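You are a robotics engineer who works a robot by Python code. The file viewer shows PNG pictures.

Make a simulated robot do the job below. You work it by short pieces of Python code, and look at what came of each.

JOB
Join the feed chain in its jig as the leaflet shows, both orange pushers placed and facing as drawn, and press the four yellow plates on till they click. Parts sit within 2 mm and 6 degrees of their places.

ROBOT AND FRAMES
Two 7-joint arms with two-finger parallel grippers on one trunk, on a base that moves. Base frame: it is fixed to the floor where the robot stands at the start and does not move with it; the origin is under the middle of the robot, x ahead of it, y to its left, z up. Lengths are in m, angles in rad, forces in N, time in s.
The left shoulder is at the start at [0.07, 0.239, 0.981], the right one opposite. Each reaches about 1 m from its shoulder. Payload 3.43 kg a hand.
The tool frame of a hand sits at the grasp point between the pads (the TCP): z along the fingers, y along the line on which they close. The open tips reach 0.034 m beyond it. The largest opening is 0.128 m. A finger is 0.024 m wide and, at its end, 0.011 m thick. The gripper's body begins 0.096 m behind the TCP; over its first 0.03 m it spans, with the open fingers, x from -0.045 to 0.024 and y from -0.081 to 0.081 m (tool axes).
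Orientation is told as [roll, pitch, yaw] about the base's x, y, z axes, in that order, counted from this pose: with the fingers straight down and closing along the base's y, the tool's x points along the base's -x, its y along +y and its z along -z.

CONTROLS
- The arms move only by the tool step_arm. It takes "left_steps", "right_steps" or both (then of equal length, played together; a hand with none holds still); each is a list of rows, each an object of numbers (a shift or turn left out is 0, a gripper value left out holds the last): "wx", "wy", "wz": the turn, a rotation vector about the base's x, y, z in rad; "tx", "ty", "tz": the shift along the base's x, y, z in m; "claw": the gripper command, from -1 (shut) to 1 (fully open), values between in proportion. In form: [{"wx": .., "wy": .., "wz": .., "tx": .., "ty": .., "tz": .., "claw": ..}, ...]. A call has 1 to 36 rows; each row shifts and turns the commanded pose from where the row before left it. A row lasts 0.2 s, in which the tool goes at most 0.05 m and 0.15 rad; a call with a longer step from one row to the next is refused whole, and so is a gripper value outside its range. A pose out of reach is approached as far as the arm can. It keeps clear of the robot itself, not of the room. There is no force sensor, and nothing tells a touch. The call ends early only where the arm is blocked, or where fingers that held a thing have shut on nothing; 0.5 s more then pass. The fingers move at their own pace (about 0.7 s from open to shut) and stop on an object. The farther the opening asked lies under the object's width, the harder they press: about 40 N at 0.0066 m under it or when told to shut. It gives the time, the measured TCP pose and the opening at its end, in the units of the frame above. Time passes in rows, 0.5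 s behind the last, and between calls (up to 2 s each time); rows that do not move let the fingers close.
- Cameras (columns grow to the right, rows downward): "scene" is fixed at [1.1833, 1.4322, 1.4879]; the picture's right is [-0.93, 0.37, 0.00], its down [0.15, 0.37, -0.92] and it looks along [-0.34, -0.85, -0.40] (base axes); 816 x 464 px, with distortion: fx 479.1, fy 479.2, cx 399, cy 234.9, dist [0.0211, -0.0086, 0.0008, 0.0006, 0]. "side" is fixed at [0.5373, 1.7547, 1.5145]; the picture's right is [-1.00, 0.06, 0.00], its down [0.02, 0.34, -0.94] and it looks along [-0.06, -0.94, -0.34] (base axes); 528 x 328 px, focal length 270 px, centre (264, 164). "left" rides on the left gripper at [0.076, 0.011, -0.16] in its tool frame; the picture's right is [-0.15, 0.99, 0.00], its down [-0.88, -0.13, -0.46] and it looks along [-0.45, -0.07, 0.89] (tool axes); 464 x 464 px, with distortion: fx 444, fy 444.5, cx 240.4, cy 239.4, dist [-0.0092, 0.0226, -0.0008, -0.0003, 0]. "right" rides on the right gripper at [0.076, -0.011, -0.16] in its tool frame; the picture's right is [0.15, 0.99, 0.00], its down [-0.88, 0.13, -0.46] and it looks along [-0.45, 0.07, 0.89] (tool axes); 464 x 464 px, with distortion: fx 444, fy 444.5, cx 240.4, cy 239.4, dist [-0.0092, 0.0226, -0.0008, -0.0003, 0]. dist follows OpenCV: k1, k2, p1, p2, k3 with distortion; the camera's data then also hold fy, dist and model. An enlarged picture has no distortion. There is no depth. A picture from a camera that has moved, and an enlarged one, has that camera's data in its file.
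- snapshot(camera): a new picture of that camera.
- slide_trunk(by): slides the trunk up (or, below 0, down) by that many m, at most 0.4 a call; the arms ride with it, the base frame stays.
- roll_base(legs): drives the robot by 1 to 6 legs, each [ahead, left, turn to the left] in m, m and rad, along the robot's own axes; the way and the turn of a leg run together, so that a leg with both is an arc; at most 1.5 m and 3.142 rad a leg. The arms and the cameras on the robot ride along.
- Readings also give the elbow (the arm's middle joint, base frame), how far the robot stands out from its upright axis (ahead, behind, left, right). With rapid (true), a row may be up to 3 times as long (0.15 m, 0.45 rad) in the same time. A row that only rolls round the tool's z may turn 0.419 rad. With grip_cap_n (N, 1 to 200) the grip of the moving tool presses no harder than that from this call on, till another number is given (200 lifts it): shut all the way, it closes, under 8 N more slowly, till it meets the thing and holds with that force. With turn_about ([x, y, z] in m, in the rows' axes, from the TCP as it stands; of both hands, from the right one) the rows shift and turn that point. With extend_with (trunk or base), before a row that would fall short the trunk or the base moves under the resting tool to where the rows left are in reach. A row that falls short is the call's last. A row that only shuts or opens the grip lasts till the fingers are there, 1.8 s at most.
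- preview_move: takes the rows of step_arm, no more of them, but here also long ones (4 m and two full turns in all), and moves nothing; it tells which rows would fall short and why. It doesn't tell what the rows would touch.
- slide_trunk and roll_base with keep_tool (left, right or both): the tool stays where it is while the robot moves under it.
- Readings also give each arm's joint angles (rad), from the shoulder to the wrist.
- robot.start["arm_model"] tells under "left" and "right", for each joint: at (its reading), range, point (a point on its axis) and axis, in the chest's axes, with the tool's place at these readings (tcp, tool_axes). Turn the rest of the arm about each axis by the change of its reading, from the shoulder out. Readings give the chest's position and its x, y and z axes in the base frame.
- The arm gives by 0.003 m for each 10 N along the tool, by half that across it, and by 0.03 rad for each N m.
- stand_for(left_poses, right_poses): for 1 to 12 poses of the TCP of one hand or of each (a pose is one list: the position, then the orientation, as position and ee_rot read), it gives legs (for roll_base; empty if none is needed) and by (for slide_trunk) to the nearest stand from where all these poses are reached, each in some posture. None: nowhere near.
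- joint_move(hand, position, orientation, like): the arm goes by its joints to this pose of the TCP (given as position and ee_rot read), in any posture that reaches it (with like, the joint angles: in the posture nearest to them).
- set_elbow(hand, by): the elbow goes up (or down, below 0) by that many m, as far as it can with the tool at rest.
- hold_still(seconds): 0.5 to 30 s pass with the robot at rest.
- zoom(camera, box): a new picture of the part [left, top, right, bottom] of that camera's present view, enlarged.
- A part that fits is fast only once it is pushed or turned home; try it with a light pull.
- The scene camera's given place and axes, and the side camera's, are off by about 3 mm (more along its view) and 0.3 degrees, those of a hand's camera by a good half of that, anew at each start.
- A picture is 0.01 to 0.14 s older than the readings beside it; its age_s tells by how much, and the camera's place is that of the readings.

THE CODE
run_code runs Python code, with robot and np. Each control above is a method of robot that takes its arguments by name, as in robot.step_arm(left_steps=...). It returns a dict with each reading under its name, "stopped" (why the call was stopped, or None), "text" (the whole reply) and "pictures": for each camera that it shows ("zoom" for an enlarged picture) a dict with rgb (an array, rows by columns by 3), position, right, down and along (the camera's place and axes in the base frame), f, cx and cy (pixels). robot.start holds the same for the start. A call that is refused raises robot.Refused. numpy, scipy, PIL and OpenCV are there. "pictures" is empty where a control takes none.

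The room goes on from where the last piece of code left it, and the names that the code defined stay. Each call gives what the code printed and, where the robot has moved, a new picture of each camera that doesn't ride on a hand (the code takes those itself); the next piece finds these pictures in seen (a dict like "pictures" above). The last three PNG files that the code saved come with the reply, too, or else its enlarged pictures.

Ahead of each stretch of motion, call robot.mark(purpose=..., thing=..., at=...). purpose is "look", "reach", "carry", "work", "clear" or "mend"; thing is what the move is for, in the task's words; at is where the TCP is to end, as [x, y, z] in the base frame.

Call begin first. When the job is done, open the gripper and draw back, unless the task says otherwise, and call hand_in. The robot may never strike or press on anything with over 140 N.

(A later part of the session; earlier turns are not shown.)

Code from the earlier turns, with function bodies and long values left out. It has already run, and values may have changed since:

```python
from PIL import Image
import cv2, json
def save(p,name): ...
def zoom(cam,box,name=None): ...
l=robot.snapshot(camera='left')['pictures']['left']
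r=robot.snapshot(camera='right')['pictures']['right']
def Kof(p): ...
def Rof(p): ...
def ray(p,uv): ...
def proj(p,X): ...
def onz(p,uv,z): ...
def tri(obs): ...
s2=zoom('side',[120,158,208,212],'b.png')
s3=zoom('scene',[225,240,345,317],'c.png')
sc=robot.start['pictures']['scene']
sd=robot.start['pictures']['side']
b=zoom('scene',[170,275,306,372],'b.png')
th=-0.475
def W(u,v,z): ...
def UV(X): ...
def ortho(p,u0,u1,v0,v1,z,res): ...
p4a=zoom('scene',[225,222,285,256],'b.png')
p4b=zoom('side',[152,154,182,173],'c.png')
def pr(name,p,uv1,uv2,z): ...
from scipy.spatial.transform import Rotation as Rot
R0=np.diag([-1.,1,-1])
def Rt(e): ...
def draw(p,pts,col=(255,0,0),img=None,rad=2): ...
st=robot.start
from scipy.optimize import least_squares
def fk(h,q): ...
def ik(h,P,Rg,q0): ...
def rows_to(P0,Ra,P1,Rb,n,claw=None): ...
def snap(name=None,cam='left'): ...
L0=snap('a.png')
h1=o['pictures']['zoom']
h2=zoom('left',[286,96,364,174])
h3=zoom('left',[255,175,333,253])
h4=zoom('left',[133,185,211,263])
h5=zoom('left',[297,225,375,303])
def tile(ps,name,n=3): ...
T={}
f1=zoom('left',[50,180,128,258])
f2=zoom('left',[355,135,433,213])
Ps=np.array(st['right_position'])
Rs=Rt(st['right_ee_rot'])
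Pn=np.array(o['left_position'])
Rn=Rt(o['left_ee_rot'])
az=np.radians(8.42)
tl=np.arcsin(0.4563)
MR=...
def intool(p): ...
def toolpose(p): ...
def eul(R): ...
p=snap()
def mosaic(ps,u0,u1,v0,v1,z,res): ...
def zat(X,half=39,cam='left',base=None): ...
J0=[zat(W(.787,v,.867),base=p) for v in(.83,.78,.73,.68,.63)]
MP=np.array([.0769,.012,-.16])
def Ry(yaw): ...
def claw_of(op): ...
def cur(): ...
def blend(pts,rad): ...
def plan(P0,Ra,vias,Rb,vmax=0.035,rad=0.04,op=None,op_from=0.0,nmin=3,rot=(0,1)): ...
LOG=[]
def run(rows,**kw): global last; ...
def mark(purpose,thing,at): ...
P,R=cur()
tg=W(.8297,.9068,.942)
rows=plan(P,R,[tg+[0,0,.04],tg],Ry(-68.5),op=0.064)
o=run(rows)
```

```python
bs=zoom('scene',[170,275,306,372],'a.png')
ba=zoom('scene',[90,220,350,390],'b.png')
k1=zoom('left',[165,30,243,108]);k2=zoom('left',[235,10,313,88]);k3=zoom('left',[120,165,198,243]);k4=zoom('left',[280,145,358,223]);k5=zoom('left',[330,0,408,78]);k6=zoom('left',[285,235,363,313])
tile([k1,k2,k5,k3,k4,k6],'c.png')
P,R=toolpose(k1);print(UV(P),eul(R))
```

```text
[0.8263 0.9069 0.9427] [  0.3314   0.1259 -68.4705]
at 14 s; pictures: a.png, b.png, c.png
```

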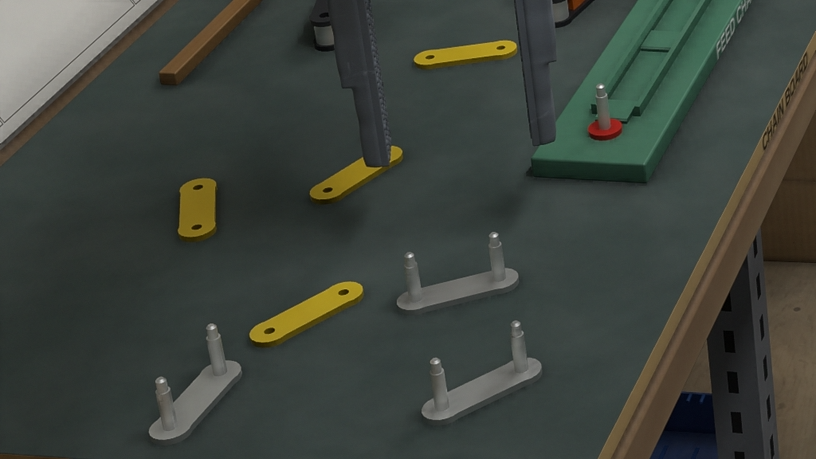

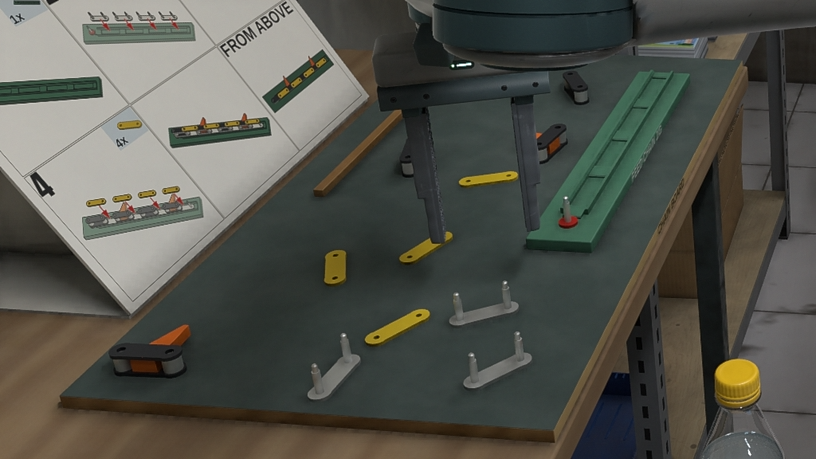

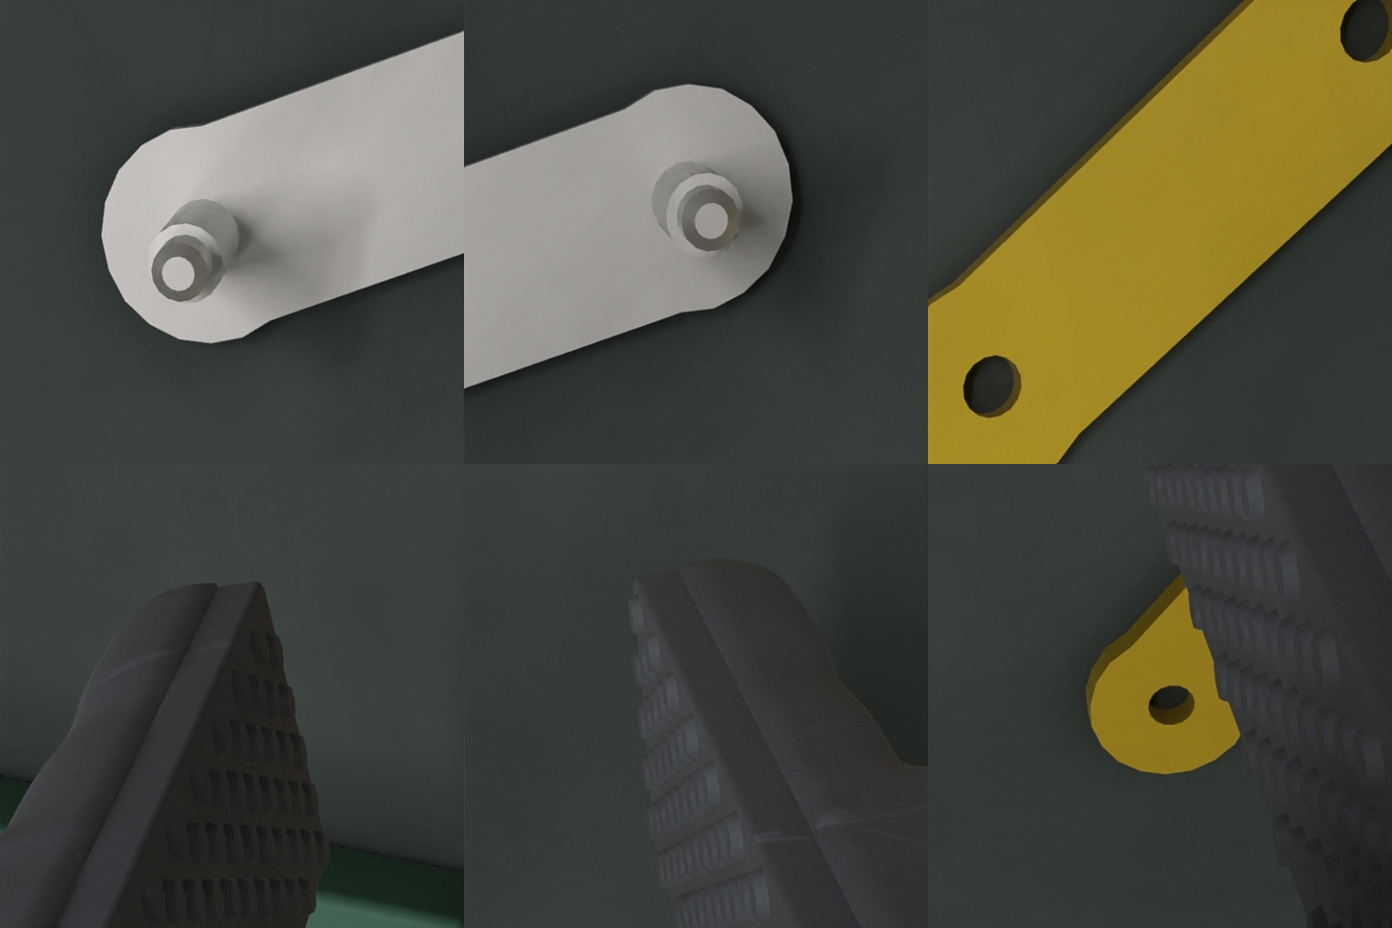

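```python
pairs={'P1a':[(k1,(177.5,273)),(bs,(493.5,234.5))],'P1b':[(k2,(711-464,220.5)),(bs,(409.3,254))],
'Y4a':[(k5,(992.5-928,386)),(b,(344,292))],'Y2b':[(k6,(1171.5-928,705-464)),(b,(328,190))],'Y2bh':[(k6,(1171.5-928,705-464)),(h3,(1268-928,262))],
'P1a_base':[(k1,(204,235)),(bs,(498,277))],'P1b_base':[(k2,(689-464,197)),(bs,(415.5,297.5))]}
for k,v in pairs.items():
    X,rs=tri(v);T[k]=UV(X);print(k,UV(X),round(rs[0],4))
print(np.linalg.norm(T['P1a']-T['P1b']))
for z in(.884,.886,.888): pr('x',k1,(177.5,273),proj(k1,onz(k2,(711-464,220.5),z)),z); pr('old',h2,(675-464,169),(781-464,387),z)
for p,uv in[(k3,(262,580-464)),(k4,(632-464,576-464))]:
    print(onz(intool(p),uv,.034))
for p,uv in[(f1,(440,137)),(f2,(986-742,176))]:
    print(onz(intool(p),(np.array(uv)+.5)/1.6-.5,.034))
print('groove')
for p,uv in[(k3,(218,585-464)),(k4,(681-464,570-464))]:
    print(onz(intool(p),uv,.034))
for p,uv in[(f1,(369,145)),(f2,(1062-742,163))]:
    print(onz(intool(p),(np.array(uv)+.5)/1.6-.5,.034))
bz=zoom('scene',[215,285,285,325])
Image.fromarray(draw(bz,[P+R@np.array([x,s*y,.034]) for x in(-.012,.012) for y in(.032,.043) for s in(-1,1)],rad=1.5)).save('a.png')
```

```text
P1a [0.7968 0.9535 0.8846] 0.0021
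P1b [0.83   0.9734 0.8846] 0.0014
Y4a [0.8664 0.9714 0.8594] 0.001
Y2b [0.9234 0.8375 0.8278] 0.0156
Y2bh [0.8795 0.8814 0.9223] 0.0048
P1a_base [0.7971 0.9539 0.8611] 0.0023
P1b_base [0.83   0.9738 0.8608] 0.0015
0.03871944524514147
x [0.8118 0.9626 0.884 ] len 0.0396 yaw -58.8
old [0.8299 0.9069 0.884 ] len 0.0386 yaw -68.4
x [0.8118 0.9627 0.886 ] len 0.0392 yaw -58.8
old [0.8294 0.9066 0.886 ] len 0.0384 yaw -68.4
x [0.8118 0.9629 0.888 ] len 0.0388 yaw -58.8
old [0.8288 0.9062 0.888 ] len 0.0382 yaw -68.4
[ 0.0118 -0.0333  0.034 ]
[0.0119 0.0334 0.034 ]
[ 0.0117 -0.0657  0.034 ]
[0.012  0.0658 0.034 ]
groove
[ 0.0119 -0.0368  0.034 ]
[0.0118 0.0371 0.034 ]
[ 0.0118 -0.0693  0.034 ]
[0.0121 0.0693 0.034 ]
at 14 s; pictures: a.png
```

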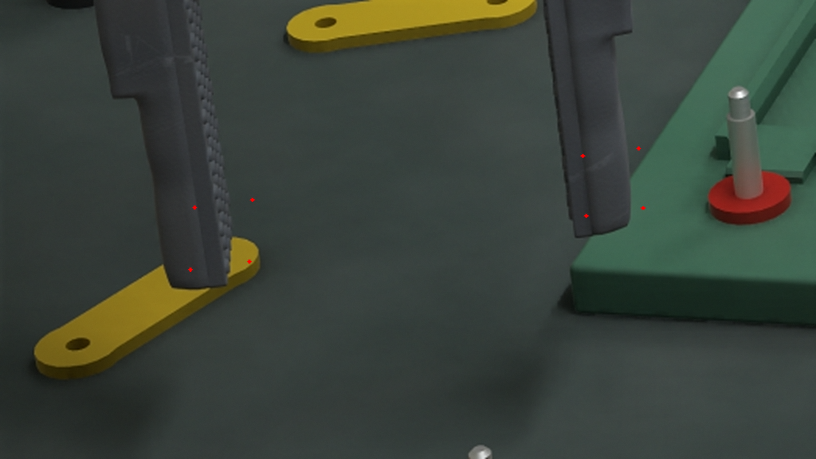

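```python
MP0=np.array([.076,.011,-.16]);MR0=MR.copy()
OBS=[('red',h1,(319,262)),('red',s3,(372.5,314.5)),('red',bz,(738,89.5)),('red',s2,(177.5,172)),
('oP1a',h2,(211,169)),('oP1a',b,(509,171)),('oP1b',h2,(317,387)),('oP1b',b,(428,182)),('oP1a',s2,(101,208)),('oP1b',s2,(57,207.5)),
('Y2a',h3,(128.5,212)),('Y2a',b,(385,154)),('Y2a',k6,(243.5,241)),('Y2b',h3,(340,262)),('Y2b',b,(328,190)),('Y2b',bz,(77.5,344.5)),
('Y1a',h4,(172.5,146)),('Y1a',b,(502,48)),('Y1b',h4,(296.5,318)),('Y1b',b,(430,57)),('Y1b',bz,(325.5,22.5)),
('Y3a',h5,(138.5,285.5)),('Y3a',b,(198,187)),('Y3b',h5,(322,182.5)),('Y3b',b,(197,227)),
('Y4a',k5,(64.5,386)),('Y4a',b,(344,292)),('Y4b',k5,(441,30)),('Y4b',b,(270,330)),
('P1a',k1,(177.5,273)),('P1a',bs,(493.5,234)),('P1b',k2,(247,220.5)),('P1b',bs,(409.3,253.5)),
('P2a',b,(516,322.5)),('P2b',b,(435,359.5)),('P3a',b,(212,325.5)),('P3b',b,(161,378.5)),('P4a',p4a,(343,152.5)),('P4b',p4a,(345,213.5)),('P4a',p4b,(271,137)),('P4b',p4b,(239,167))]
FOBS=[(k1,bz,(228,286),[.0118,.033,.0335]),(k1,bz,(575,237),[.0118,-.033,.0335])]
def camkey(p):
    pos=np.array(p['position'])
    if np.allclose(pos,sc['position']):return 'scene'
    if np.allclose(pos,sd['position']):return 'side'
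    return tuple(pos)
def adj(p,dp,dr):
    q=dict(p);R=Rof(p);q['position']=np.array(p['position'])+R.T@dp
    q['right'],q['down'],q['along']=Rot.from_rotvec(dr).as_matrix().T@R;return q
def pj(p,X):
    c=Rof(p)@(X-p['position']);return np.array([c[0]/c[2]*p['f']+p['cx'],c[1]/c[2]*p['f']+p['cy']])
def BA(sp=0.0003,sr=0.0007,verbose=True):
    names=sorted({o[0] for o in OBS});views=[]
    for o in OBS:
        k=camkey(o[1])
        if k not in views and k not in('scene','side'):views.append(k)
    x0=np.zeros(18+6*len(views));X0=[]
    for n in names:
        o=[o for o in OBS if o[0]==n][0];X0.append(onz(o[1],o[2],.86 if n[0]=='Y' else .886))
    x0=np.r_[x0,np.ravel(X0),.0383,.858,.884,.895]
    nv=18+6*len(views)
    def cam(x,p):
        k=camkey(p)
        if k=='scene':return adj(p,x[0:3],x[3:6])
        if k=='side':return adj(p,x[6:9],x[9:12])
        i=18+6*views.index(k);return adj(p,x[12:15]+x[i:i+3],x[15:18]+x[i+3:i+6])
    def f(x):
        X=dict(zip(names,x[nv:-4].reshape(-1,3)));pit,zy,zp,zj=x[-4:];r_=[]
        for n,p,uv in OBS:r_+=list((pj(cam(x,p),X[n])-uv)/0.8)
        for hp,p,uv,t in FOBS:
            R=Rof(hp).T@MR0;P=hp['position']-R@MP0;r_+=list((pj(cam(x,p),P+R@np.array(t))-uv)/4)
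        r_+=list(x[0:3]/[.003,.003,.005])+list(x[3:6]/.005)+list(x[6:9]/[.003,.003,.005])+list(x[9:12]/.005)+list(x[12:15]/.0015)+list(x[15:18]/.003)
        for i in range(len(views)):r_+=list(x[18+6*i:21+6*i]/sp)+list(x[21+6*i:24+6*i]/sr)
        # fingertip centre seen in the hand camera
        c=adj(dict(position=MP0,right=MR0[0],down=MR0[1],along=MR0[2]),x[12:15],x[15:18])
        meas=MR0@(np.array([-.0009,-.001,.034])-MP0)*0.991
        r_+=list((c['position']+Rof(c).T@meas-[0,0,.0335])/[.0003,.0002,.0008])
        for n in names:
            if n[-1]=='a' and n[:-1]+'b' in X:r_.append((np.linalg.norm(X[n]-X[n[:-1]+'b'])-pit)/5e-5)
            if n[0]=='Y':r_.append((X[n][2]-zy)/5e-5)
            if n[0]=='P' or n[:2]=='oP':r_.append((X[n][2]-zp)/5e-5)
            if n[0]=='J' or n=='red':r_.append((X[n][2]-zj)/5e-5)
        return np.array(r_)
    s=least_squares(f,x0,x_scale=1e-3);x=s.x;sdv=np.sqrt(np.diag(np.linalg.pinv(s.jac.T@s.jac)))
    X=dict(zip(names,x[nv:-4].reshape(-1,3)))
    if verbose:
        print('cost',2*s.cost,'dof',len(s.fun)-len(x));print('scene',x[:6],'side',x[6:12]);print('mount',x[12:18],sdv[12:18])
        print(x[18:nv].reshape(-1,6));print('pitch,zy,zp,zj',(x[-4:]*1000).round(2),(sdv[-4:]*1000).round(2))
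    return x,X
x,XB=BA()
for n in XB:print(n,UV(XB[n]))
x2,_=BA(0.00003,0.00007)
```

```text
cost 23.88142328364654 dof 56
scene [ 0.0002  0.0013  0.0017  0.0061 -0.     -0.0025] side [-0.0005  0.0005  0.0018  0.     -0.0027 -0.0017]
mount [ 0.0002 -0.0008  0.0011  0.0015  0.0029  0.0011] [0.0005 0.0005 0.0005 0.0017 0.0019 0.0019]
[[ 0.     -0.0001 -0.0002  0.0002  0.0001  0.0001]
 [ 0.     -0.0001  0.0002  0.0001  0.     -0.    ]]
pitch,zy,zp,zj [ 38.01 865.49 890.43 902.54] [0.11 0.7  0.62 0.63]
P1a [0.7962 0.9541 0.8904]
P1b [0.8288 0.9738 0.8904]
P2a [0.7612 1.0199 0.8904]
P2b [0.786  1.0487 0.8904]
P3a [0.8922 1.0354 0.8904]
P3b [0.8955 1.0732 0.8904]
P4a [1.0067 0.4584 0.8904]
P4b [0.9923 0.4936 0.8904]
Y1a [0.8775 0.739  0.8655]
Y1b [0.9128 0.7533 0.8655]
Y2a [0.8955 0.8537 0.8655]
Y2b [0.9101 0.8888 0.8655]
Y3a [0.9758 0.8929 0.8655]
Y3b [0.9589 0.927  0.8655]
Y4a [0.8645 0.9722 0.8655]
Y4b [0.8851 1.0041 0.8655]
oP1a [0.8093 0.9004 0.8904]
oP1b [0.8446 0.9144 0.8904]
red [0.7844 0.8354 0.9025]
cost 25.505299368339294 dof 56
scene [ 0.0003  0.0014  0.0022  0.0062 -0.0003 -0.0025] side [-0.0004  0.0004  0.0022  0.     -0.0029 -0.0018]
mount [ 0.0001 -0.0008  0.0012  0.0018  0.0036  0.0011] [0.0004 0.0005 0.0005 0.0011 0.0016 0.0019]
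[[ 0. -0. -0.  0.  0.  0.]
 [ 0. -0.  0.  0.  0. -0.]]
pitch,zy,zp,zj [ 38.   865.62 890.52 902.61] [0.1  0.66 0.59 0.6 ]
at 14 s; pictures: none, as the robot has not moved
```

```python
x,XB=BA(0.00005,0.0001,False)
def C(p):
    k=camkey(p)
    if k=='scene':return adj(p,x[0:3],x[3:6])
    if k=='side':return adj(p,x[6:9],x[9:12])
    return adj(p,x[12:15],x[15:18])
MP=MP0;MR=MR0
PIT=0.038;ZM=.8626;ZP=.8905;ZJ=.9026;ZY=.8656
CMD=[np.zeros(3)];TR=[]
def go(vias,yaw,R1=None,cap=None,extra=[],**kw):
    P,R=cur();Rb=Ry(yaw) if R1 is None else R1
    rows=plan(P,R,vias,Rb,**kw)+extra
    CMD[0]=CMD[0]+np.array([[r_.get(k,0) for k in('tx','ty','tz')] for r_ in rows]).sum(0)
    o=run(rows,**({} if cap is None else {'grip_cap_n':cap}))
    P2,R2=cur();print('  rows',len(rows),'err mm',(UV(P2-vias[-1])*1000).round(2),'deg',np.degrees(UV(Rot.from_matrix(R2@Rb.T).as_rotvec())).round(2),'act-cmd',UV(P2-CMD[0]))
    return o
def pose2(A,B):
    A=UV(A);B=UV(B);d=A-B
    if d[1]<0:d=-d
    return (A+B)/2,np.degrees(np.arctan2(-d[0],d[1])),np.linalg.norm(d)
c,yw,_=pose2(XB['P1a'],XB['P1b']);print(c,yw,UV(cur()[0]))
tg=W(c[0],c[1],ZM+.010+.034)
mark('reach','first grey pin link',tg)
go([tg+[0,0,.03],tg],yw,vmax=.02)
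L2=snap('a.png')
m1=zat(XB['P1a'],base=C(L2));m2=zat(XB['P1b'],base=C(L2))
tile([draw(C(m1),XB['P1a']),draw(C(m2),XB['P1b'])],'b.png',2)
```

```text
[0.8125 0.964  0.8905] -58.73841037225362 [0.8269 0.9081 0.9427]
stop None | cam-tcp [0.8138 0.9662 0.9051] [ -0.44  -0.29 -58.88] | read [0.8122 0.9663 0.907 ] op 0.064 q [2.005, 1.145, -2.135, 2.175, 1.63, -1.33, -0.056] chest z 1.1516
  rows 6 err mm [ 1.28  2.13 -1.52] deg [-0.48  0.22 -0.14] act-cmd [0.8282 0.9103 0.9412]
at 16 s; pictures: scene, side, a.png, b.png
```

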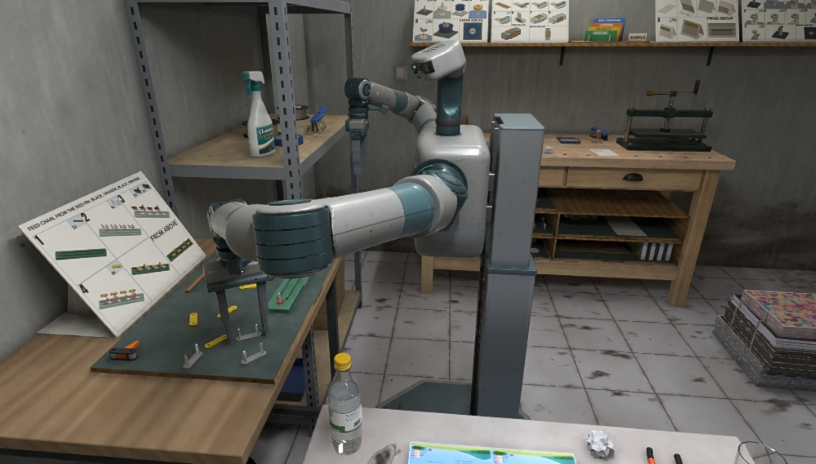

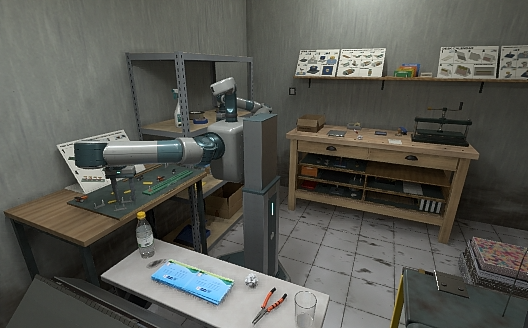

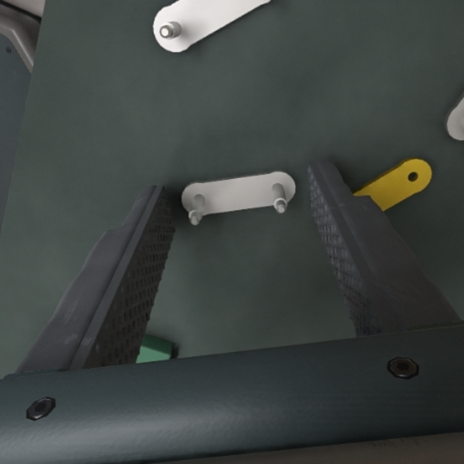

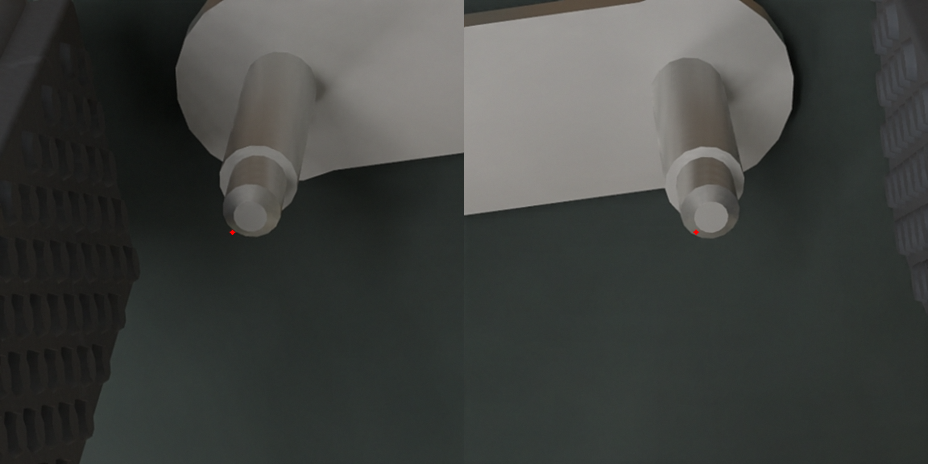

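```python
def circ(p,X,rad,nrm=np.array([0,0,1.]),search=6,sign=0,chan=None,arc=None,it=3):
    """fit the image of a horizontal circle near X; returns the pixel centre, scale, rms"""
    img=np.asarray(p['rgb']).astype(np.float32);g=img.mean(2) if chan is None else img@np.float32(chan)
    g=cv2.GaussianBlur(g,(0,0),0.8)
    a1=np.cross(nrm,[0,1.,0]);a1/=np.linalg.norm(a1);a2=np.cross(nrm,a1);t=np.linspace(0,2*np.pi,72,endpoint=False)
    c=proj(p,X);E=proj(p,X+rad*(np.cos(t)[:,None]*a1+np.sin(t)[:,None]*a2))-c
    if arc is not None:E=E[arc(E)]
    L=np.linalg.norm(E,axis=1);N=E/L[:,None];k=1.
    for i in range(it):
        ss=np.arange(-search,search+.01,.25);pts=c+k*E[:,None]+ss[None,:,None]*N[:,None]
        v=cv2.remap(g,pts[...,0].astype(np.float32),pts[...,1].astype(np.float32),cv2.INTER_LINEAR);d=np.gradient(cv2.GaussianBlur(v,(7,1),1.5),axis=1)
        d=np.abs(d) if sign==0 else d*sign
        off=ss[d.argmax(1)];A=np.c_[N,L];w0=np.sqrt(np.clip(d.max(1)/np.median(d.max(1)),0.05,1));w=w0
        for j in range(8):
            s_=np.linalg.lstsq(A*w[:,None],off*w,rcond=None)[0];e=off-A@s_;w=w0/np.sqrt(1+(e/.5)**2)
        c=c+s_[:2];k+=s_[2];search=max(2.5,search*.6)
    return c,k*rad,np.median(np.abs(e)),c+k*E
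def TC(p):
    q=dict(p);q['position']=MP0;q['right'],q['down'],q['along']=MR0;return adj(q,x[12:15],x[15:18])
m3=zoom('left',[128,0,206,78]);m4=zoom('left',[374,138,452,216])
ims=[]
for n,p,uv,z,rad,sg in[('P1a',m1,(249,217),ZP,.0011,-1),('P1b',m2,(247,217),ZP,.0011,-1),('P2a',m3,proj(m3,onz(L2,(165,31),ZP)),ZP,.0011,-1),('Y4a',m4,proj(m4,onz(L2,(412.5,177),ZY)),ZY,.0023,1)]:
    c_,rd,e,pts=circ(C(p),onz(C(p),uv,z),rad,sign=sg);print(n,c_,rd,e);OBS.append((n,p,tuple(c_)))
    im=p['rgb'].astype(np.uint8).copy()
    for q in pts[::3]:cv2.circle(im,tuple(np.round(q).astype(int).tolist()),1,(255,0,0),-1)
    ims.append(im)
tile(ims,'a.png',2)
xa,_=BA(0.001,0.002);xb,_=BA(0.00003,0.00007)
def pairT(pa,ua,pb,ub):
    A=onz(TC(pa),ua,0.02);B=onz(TC(pb),ub,0.02);o=TC(pa)['position'];k=PIT/np.linalg.norm(A-B)
    return o+(A-o)*k,o+(B-o)*k
print(pairT(m1,OBS[-4][2],m2,OBS[-3][2]))
```

```text
P1a [249.8415 215.9494] 0.0011987009848200066 0.02417435382778428
P1b [246.7189 216.6909] 0.0012013392369981382 0.0498337945058122
P2a [218.247  190.2854] 0.0011996289129641154 0.013379022961890481
Y4a [230.844  229.6004] 0.002399721436929818 0.2162219480988412
cost 29270.727217648604 dof 64
scene [-0.017  -0.0532 -0.0351 -0.0148  0.0111 -0.0763] side [ 0.0075 -0.0188  0.0769 -0.0105 -0.0325 -0.0123]
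mount [ 0.0142 -0.0046  0.0059 -0.0096 -0.0649 -0.0069] [0.0005 0.0006 0.0006 0.0021 0.0021 0.002 ]
[[ 0.0134 -0.001  -0.0031  0.0036  0.0147  0.0009]
 [-0.0228  0.0117 -0.0124  0.0557  0.0984 -0.0287]
 [ 0.0105 -0.01    0.0282 -0.0665 -0.1458  0.0243]]
pitch,zy,zp,zj [ 36.24 856.99 898.72 912.34] [0.12 0.88 0.74 0.76]
cost 129946.77129236708 dof 64
scene [-0.1553 -0.1133 -0.0743 -0.0725  0.1447 -0.0694] side [-0.005  -0.0249  0.057  -0.0528  0.0011  0.0588]
mount [-0.0085  0.03    0.0189  0.1399 -0.0352  0.1393] [0.0004 0.0004 0.0005 0.001  0.0013 0.0009]
[[ 0.      0.0003  0.     -0.0007  0.0001  0.    ]
 [ 0.     -0.0003 -0.0008  0.0013  0.001  -0.0001]
 [-0.0003  0.0002  0.0009 -0.0007 -0.0014  0.0001]]
pitch,zy,zp,zj [ 35.24 837.19 891.53 898.74] [0.06 0.59 0.52 0.57]
(array([-0.0007, -0.0198,  0.0161]), array([-0.0008,  0.0182,  0.0161]))
at 16 s; pictures: a.png
```

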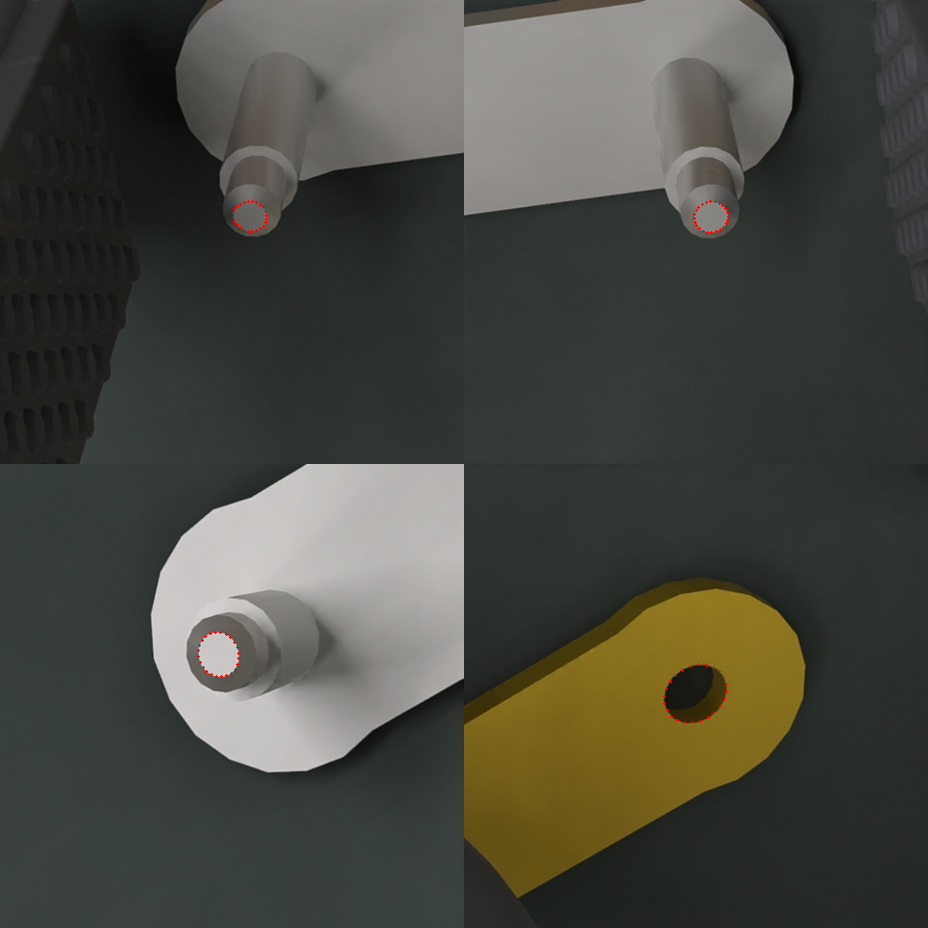

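```python
OBS[-1]=('Y4b',)+OBS[-1][1:]
xb,_=BA(0.00003,0.00007);x,XB=BA(0.001,0.001)
mark('reach','first grey pin link',tg)
o=run([{'claw':-1}],grip_cap_n=15)
def tz(Xt,half=39):
    c=proj(TC(L0),Xt);return zoom('left',[float(c[0]-half),float(c[1]-half),float(c[0]+half),float(c[1]+half)])
def ann(p,pts,im=None,col=(255,0,0)):
    im=p['rgb'].astype(np.uint8).copy() if im is None else im
    for q in pts[::3]:cv2.circle(im,tuple(np.round(q).astype(int).tolist()),1,col,-1)
    return im
def findc(p,X,rad,sign,rng=40,chan=None,arc=None):
    img=np.asarray(p['rgb']).astype(np.float32);g=img.mean(2) if chan is None else img@np.float32(chan);g=np.log(np.maximum(cv2.GaussianBlur(g,(0,0),1.0),0)+10)
    t=np.linspace(0,2*np.pi,36,endpoint=False);c=proj(p,X);E=proj(p,X+rad*np.c_[np.cos(t),np.sin(t),0*t])-c
    if arc is not None:E=E[arc(E)]
    N=E/np.linalg.norm(E,axis=1)[:,None]
    gx,gy=np.meshgrid(np.arange(-rng,rng+1)+c[0],np.arange(-rng,rng+1)+c[1]);S=0
    for e,n in zip(E,N):
        sm=lambda q:cv2.remap(g,(gx+q[0]).astype(np.float32),(gy+q[1]).astype(np.float32),cv2.INTER_LINEAR,borderMode=cv2.BORDER_REPLICATE)
        d=sm(e+2*n)-sm(e-2*n);S=S+np.tanh((np.abs(d) if sign==0 else d*sign)/0.12)
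    i=np.unravel_index(S.argmax(),S.shape)
    return circ(p,onz(p,(gx[i],gy[i]),X[2]),rad,search=3,sign=sign,chan=chan,arc=arc)+(S.max()/len(E),)
def held(z,rad,sign,name='b.png',x0=0,**kw):
    ps=[];cs=[];ims=[]
    for s in(-1,1):
        X=np.array([x0,s*PIT/2,z]);p=tz(X);c_,rd,e,pts,sc_=findc(TC(p),X,rad,sign,**kw);ps.append(p);cs.append(c_);ims.append(ann(p,pts));print('  r %.2f e %.2f s %.2f'%(rd*1000,e,sc_),end='')
    A,B=pairT(ps[0],cs[0],ps[1],cs[1]);tile(ims,name,2);yaw=np.degrees(np.arctan2(B[0]-A[0],B[1]-A[1]))
    print('\n  in tool mm',((A+B)*500).round(2),'yaw',round(yaw,2));return A,B
HA,HB=held(.016,.0012,-1)
snap('a.png')
```

```text
cost 147.06567743463467 dof 64
scene [-0.0042  0.003  -0.0071  0.0058  0.0067  0.0025] side [-0.0028  0.0029 -0.0108 -0.0008  0.0027  0.0032]
mount [ 0.0001 -0.0008 -0.0006  0.0034  0.0005  0.0104] [0.0004 0.0004 0.0005 0.001  0.0013 0.0009]
[[-0. -0. -0.  0. -0. -0.]
 [ 0. -0.  0.  0.  0.  0.]
 [-0.  0. -0. -0. -0. -0.]]
pitch,zy,zp,zj [ 38.39 864.04 889.07 901.  ] [0.06 0.54 0.5  0.54]
cost 22.274776363524026 dof 64
scene [ 0.0001  0.0007 -0.0008  0.0056  0.0008 -0.0027] side [-0.0006  0.0008  0.0003 -0.     -0.0022 -0.0016]
mount [ 0.0002 -0.0004  0.0008  0.0018  0.0026  0.0014] [0.0005 0.0006 0.0006 0.0021 0.0021 0.0019]
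[[-0.     -0.0005 -0.0007  0.0002  0.0001  0.0002]
 [ 0.0001 -0.0005  0.001   0.0002  0.0001  0.    ]
 [-0.0011  0.0006 -0.0004 -0.0001 -0.0001 -0.0001]]
pitch,zy,zp,zj [ 38.05 864.94 890.   902.16] [0.12 0.8  0.71 0.73]
stop None | cam-tcp [0.8135 0.9662 0.9056] [ -0.49  -0.12 -58.79] | read [0.8119 0.9662 0.9071] op 0.0429 q [2.002, 1.145, -2.131, 2.175, 1.632, -1.333, -0.056] chest z 1.1516
  r 0.99 e 1.01 s 0.46  r 1.21 e 0.02 s 0.80
  in tool mm [-0.37  0.02 15.78] yaw -2.62
at 18 s; pictures: scene, side, b.png, a.png
```

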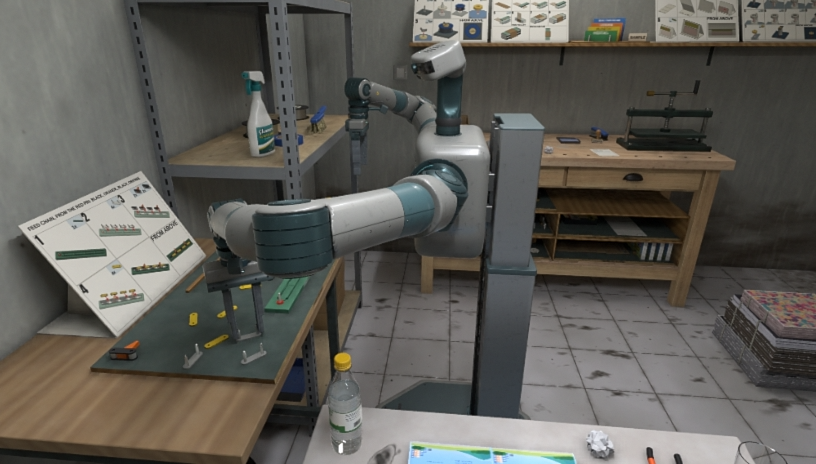

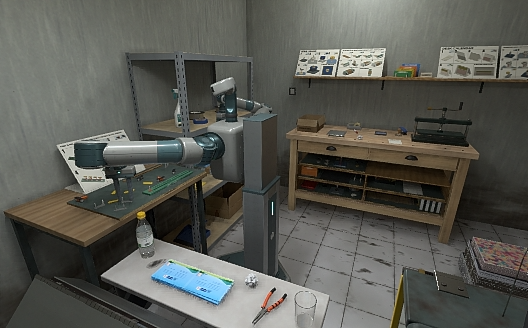

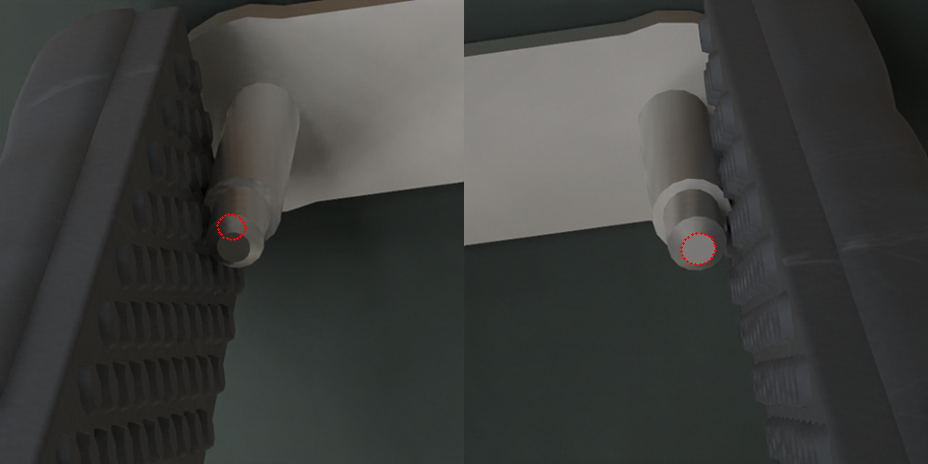

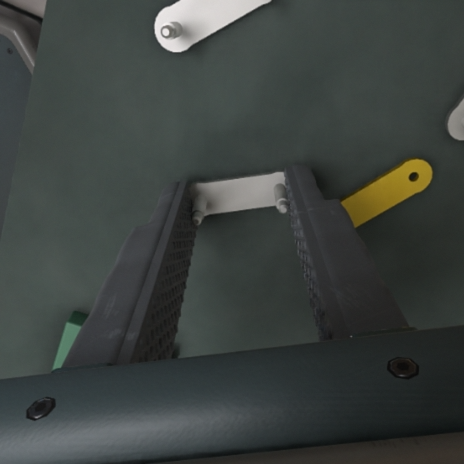

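```python
PIT=x[-4];ZY,ZP,ZJ=x[-3:];ZM=ZY-.003
HA,HB=held(.016,.0012,0,x0=-.001,rng=12)
J0c=[adj(p,x[12:15]+x[18:21],x[15:18]+x[21:24]) for p in J0]
im=mosaic(J0c,.75,.82,.59,.87,ZJ-.025,.0002);g=im.astype(np.float32).mean(2)
for c0 in(400,560,800,960,1150,1270):
    pr_=g[:,c0-20:c0+20].mean(1);d=np.gradient(cv2.GaussianBlur(pr_[:,None],(0,0),.7)[:,0])
    def pk(lo,hi,s):
        i=lo+np.argmax(s*d[lo:hi]);y0,y1,y2=s*d[i-1:i+2];return i+.5*(y0-y2)/(y0-2*y1+y2)
    print(round(.87-c0*.0002,3),[round(.82-pk(*a_)*.0002,5) for a_ in((95,125,1),(230,255,-1),(15,45,1))])
print(UV(XB['red']));Image.fromarray(im).save('c.png')
RED=UV(XB['red']);JY=0.1
def JP(k,z):
    a_=np.radians(JY);return W(RED[0]+np.sin(a_)*k*PIT,RED[1]-np.cos(a_)*k*PIT,z)
hc=(HA+HB)/2
tg=JP(1.5,ZJ+.012)-Ry(JY)@hc;P,R=cur()
mark('carry','first grey pin link',tg-[0,0,.012])
go([P+[0,0,.062],np.r_[tg[:2],P[2]+.062],tg],JY,vmax=.03,rad=.03,rot=(.12,.85))
L3=snap('a.png')
HA,HB=held(.016,.0012,0,x0=-.001,rng=12)
```

```text
r 1.20 e 0.03 s 0.95  r 1.22 e 0.03 s 0.85
  in tool mm [-1.02 -0.02 15.41] yaw -0.21
0.79 [np.float64(0.79765), np.float64(0.77128), np.float64(0.81287)]
0.758 [np.float64(0.79752), np.float64(0.77117), np.float64(0.81273)]
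0.71 [np.float64(0.79744), np.float64(0.77108), np.float64(0.81263)]
0.678 [np.float64(0.79736), np.float64(0.77098), np.float64(0.81254)]
0.64 [np.float64(0.79723), np.float64(0.77088), np.float64(0.8124)]
0.616 [np.float64(0.79717), np.float64(0.77081), np.float64(0.81236)]
[0.7841 0.8353 0.9022]
stop None | cam-tcp [0.783  0.7756 0.9303] [-0.08  0.14  0.1 ] | read [0.7823 0.7764 0.9306] op 0.0429 q [2.023, 0.681, -2.08, 2.316, 1.693, -1.182, 1.524] chest z 1.1517
  rows 13 err mm [-0.2  -2.65  0.75] deg [-0.08  0.14  0.  ] act-cmd [0.8278 0.9077 0.9424]
  r 1.21 e 0.02 s 0.84  r 1.22 e 0.05 s 0.76
  in tool mm [-1.1  -0.02 15.42] yaw -0.2
at 22 s; pictures: scene, side, c.png, a.png, b.png
```

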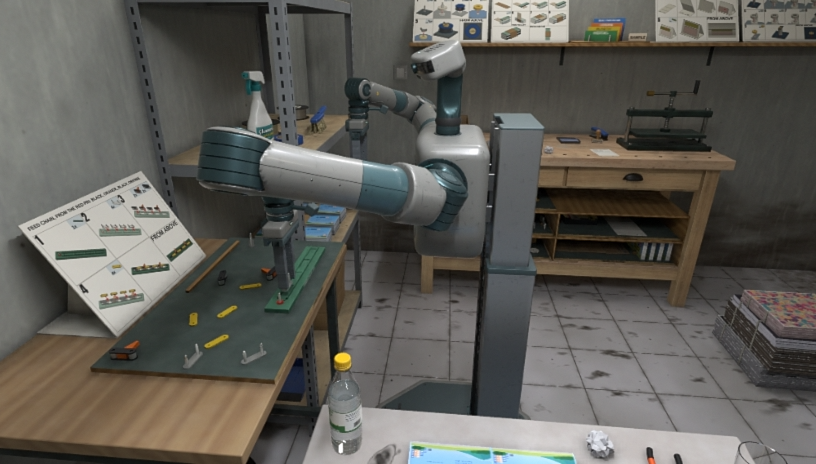

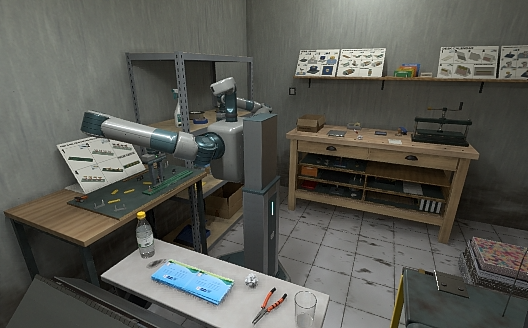

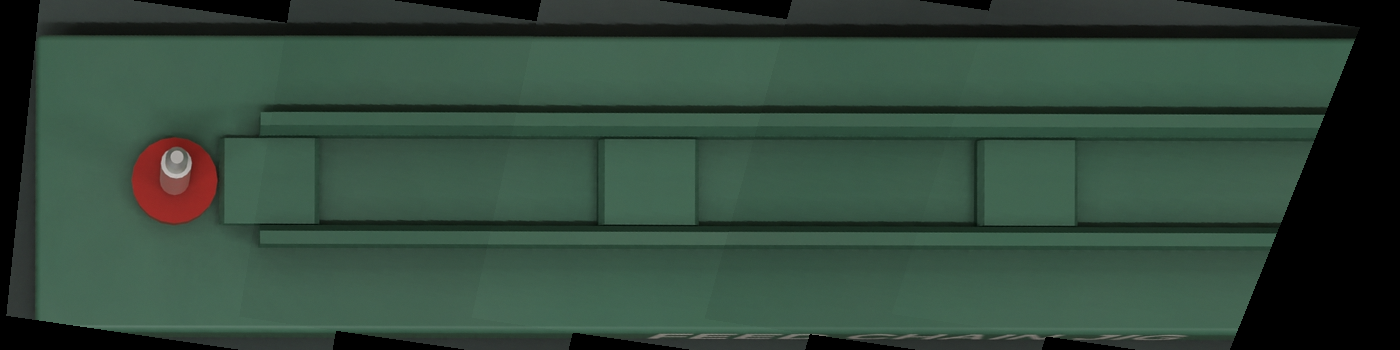

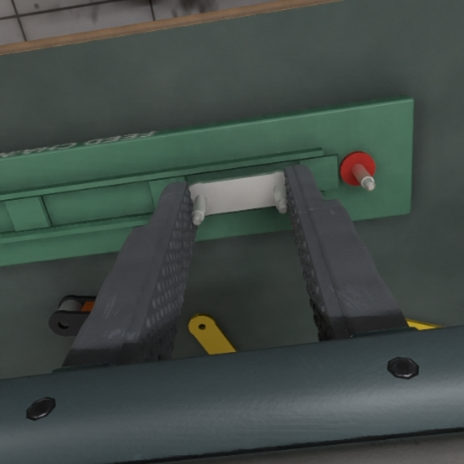

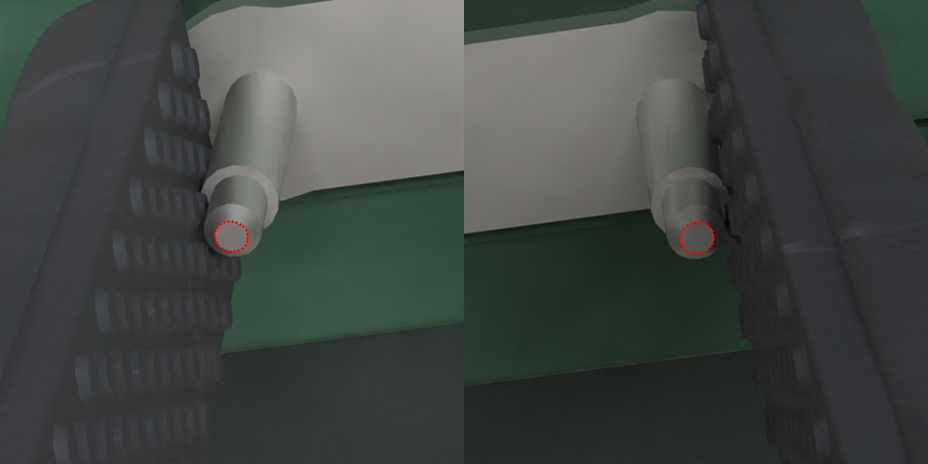

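```python
JY=-0.158
def obs_lm(n,X,rad,sign,base,rng=35,chan=None,add=True,arc=None):
    p=zat(X,base=C(base));c_,rd,e,pts,sc_=findc(C(p),X,rad,sign,rng=rng,chan=chan,arc=arc)
    print('  ',n,'r %.2f e %.2f s %.2f'%(rd*1000,e,sc_),'off px',(c_-proj(C(p),X)).round(1))
    if add:OBS.append((n,p,tuple(c_)))
    return p,c_,ann(p,pts)
ims=[obs_lm('red',XB['red'],.0012,0,L3)[2],obs_lm('Y1a',XB['Y1a'],.0024,1,L3)[2]]
n1=zoom('left',[0,175,78,253]);n2=zoom('left',[30,280,108,358]);n3=zoom('left',[125,150,203,228]);n4=zoom('left',[290,130,368,208])
tile(ims+[n1,n2,n3,n4],'a.png')
sj=zoom('scene',[255,275,315,312],'b.png')
```

```text
red r 1.21 e 0.05 s 0.86 off px [-4.1  0.5]
   Y1a r 2.42 e 0.01 s 1.00 off px [-6.5  3.5]
at 22 s; pictures: a.png, b.png
```

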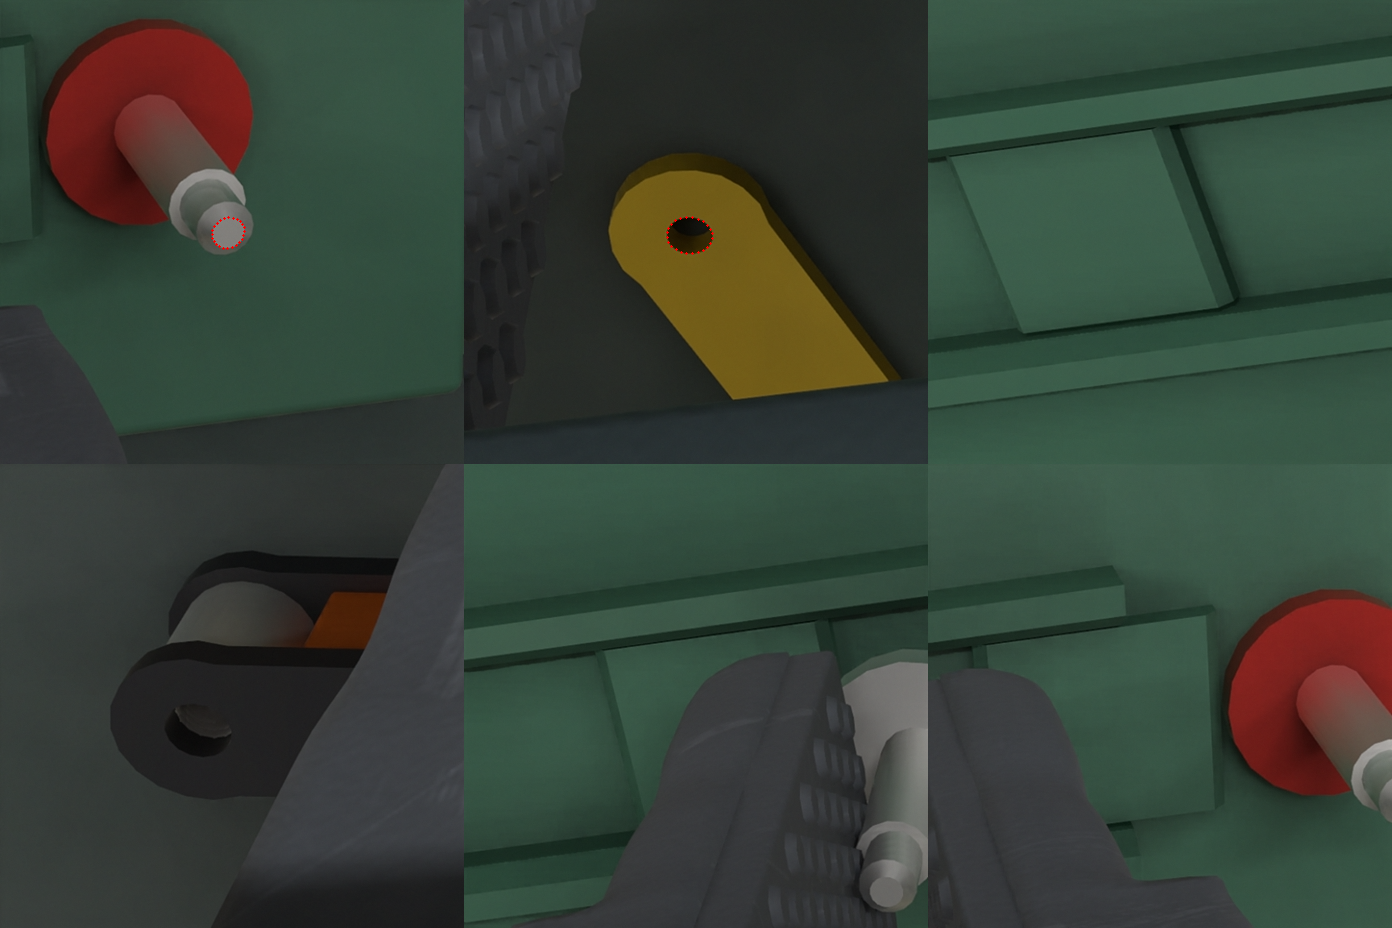

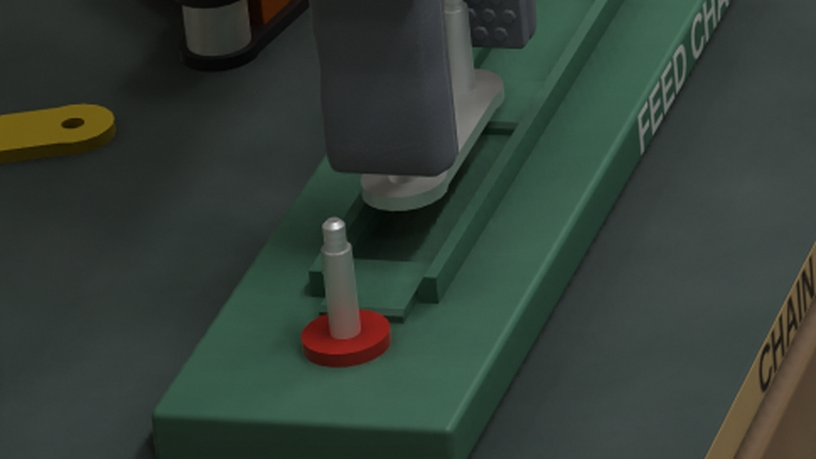

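```python
def locate(obs,sp=.001,sr=.001,verbose=True):
    """obs: (picture, pixel, world point, sigma px). gives corrected tool pose and a corrector for pictures of this view"""
    def f(d):
        return np.r_[np.concatenate([(pj(adj(p,x[12:15]+d[:3],x[15:18]+d[3:]),X)-uv)/s for p,uv,X,s in obs]),d[:3]/sp,d[3:]/sr]
    s=least_squares(f,np.zeros(6),x_scale=1e-3);d=s.x
    V=lambda p:adj(p,x[12:15]+d[:3],x[15:18]+d[3:])
    cw=V(obs[0][0]);ct=TC(obs[0][0]);R=Rof(cw).T@Rof(ct);U_,_,V_=np.linalg.svd(R);R=U_@V_;P=cw['position']-R@ct['position']
    if verbose:print('  located',UV(P),eul(R).round(2),'d',(d*1000).round(2),'res',s.fun[:-6].round(1))
    return P,R,V
ob=[(OBS[-2][1],OBS[-2][2],XB['red'],.7),(OBS[-1][1],OBS[-1][2],XB['Y1a'],1)]
P,R,V=locate(ob)
def JC(X):
    d=UV(X)-RED;a_=np.radians(JY);return np.array([d[0]*np.cos(a_)+d[1]*np.sin(a_),d[0]*np.sin(a_)-d[1]*np.cos(a_),d[2]])*1000
for uv in[(22,157),(223,129),(290,306),(95,333)]:print('blk2',JC(onz(V(n1),uv,ZJ-.025)).round(2),4.5*PIT)
for uv in[(60,182),(278,151),(286,347)]:print('blk0',JC(onz(V(n4),uv,ZJ-.025)).round(2))
for uv in[(140,186),(350,158)]:print('blk1',JC(onz(V(n3),uv,ZJ-.025)).round(2))
print('pins',JC(P+R@HA).round(2),JC(P+R@HB).round(2))
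```

```text
located [0.7833 0.7761 0.9294] [-0.06  0.15  0.11] d [ 0.54 -0.12  0.93  0.18  0.21  0.03] res [-0.   0.1  0.2 -0.2]
blk2 [ -8.7  179.92 -25.  ] 0.171226181609148
blk2 [ -8.71 161.9  -25.  ] 0.171226181609148
blk2 [  8.23 161.84 -25.  ] 0.171226181609148
blk2 [  8.32 179.9  -25.  ] 0.171226181609148
blk0 [ -8.56  27.91 -25.  ]
blk0 [ -8.63   9.98 -25.  ]
blk0 [  8.58  10.07 -25.  ]
blk1 [ -8.72 103.96 -25.  ]
blk1 [ -8.63  85.95 -25.  ]
pins [ 0.49 78.23 11.88] [ 0.45 40.18 11.83]
at 22 s; pictures: none, as the robot has not moved
```

```python
PIT=.038
def go(vias,yaw=None,R1=None,cap=None,extra=[],pre=[],frm=None,**kw):
    P,R=cur() if frm is None else frm;Rb=Ry(yaw) if R1 is None else R1
    rows=pre+plan(P,R,vias,Rb,**kw)+extra
    CMD[0]=CMD[0]+np.array([[r_.get(k,0) for k in('tx','ty','tz')] for r_ in rows]).sum(0)
    o=run(rows,**({} if cap is None else {'grip_cap_n':cap}))
    P2,R2=cur();print('  rows',len(rows),'err mm',(UV(P2-vias[-1])*1000).round(2),'deg',np.degrees(UV(Rot.from_matrix(R2@Rb.T).as_rotvec())).round(2),'act-cmd',UV(P2-CMD[0]))
    return o
def goal_for(k,z,HA,HB):
    Rg=Ry(JY);_,y0,_=pose2(Rg@HA,Rg@HB);Rg=Ry(JY+(JY-y0))
    return JP(k,z)-Rg@((HA+HB)/2),Rg
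tg,Rg=goal_for(1.5,ZJ+.005,HA,HB)
go([tg],R1=Rg,frm=(P,R),vmax=.005)
L=snap();o1=obs_lm('red',XB['red'],.0012,0,L);o2=obs_lm('Y1a',XB['Y1a'],.0024,1,L)
P,R,V=locate([(o1[0],o1[1],XB['red'],.7),(o2[0],o2[1],XB['Y1a'],1)])
print('pins',JC(P+R@HA).round(2),JC(P+R@HB).round(2))
```

```text
stop None | cam-tcp [0.7838 0.7792 0.9229] [ 0.02 -0.37  0.09] | read [0.7826 0.7781 0.9231] op 0.0429 q [2.011, 0.682, -2.091, 2.323, 1.663, -1.176, 1.534] chest z 1.1516
  rows 3 err mm [0.98 0.85 0.32] deg [ 0.02 -0.37  0.05] act-cmd [0.8291 0.9091 0.9418]
   red r 1.21 e 0.03 s 0.84 off px [13.5  8. ]
   Y1a r 2.42 e 0.03 s 1.00 off px [8.4 9.3]
  located [0.7834 0.7784 0.922 ] [ 0.02 -0.34  0.05] d [-0.75 -0.58  0.61  0.63 -0.39  0.69] res [ 0.1  0.3 -0.4 -0.6]
pins [ 0.63 75.92  4.46] [ 0.63 37.87  4.48]
at 22 s; pictures: scene, side, 109_zoom.png, 110_zoom.png
```

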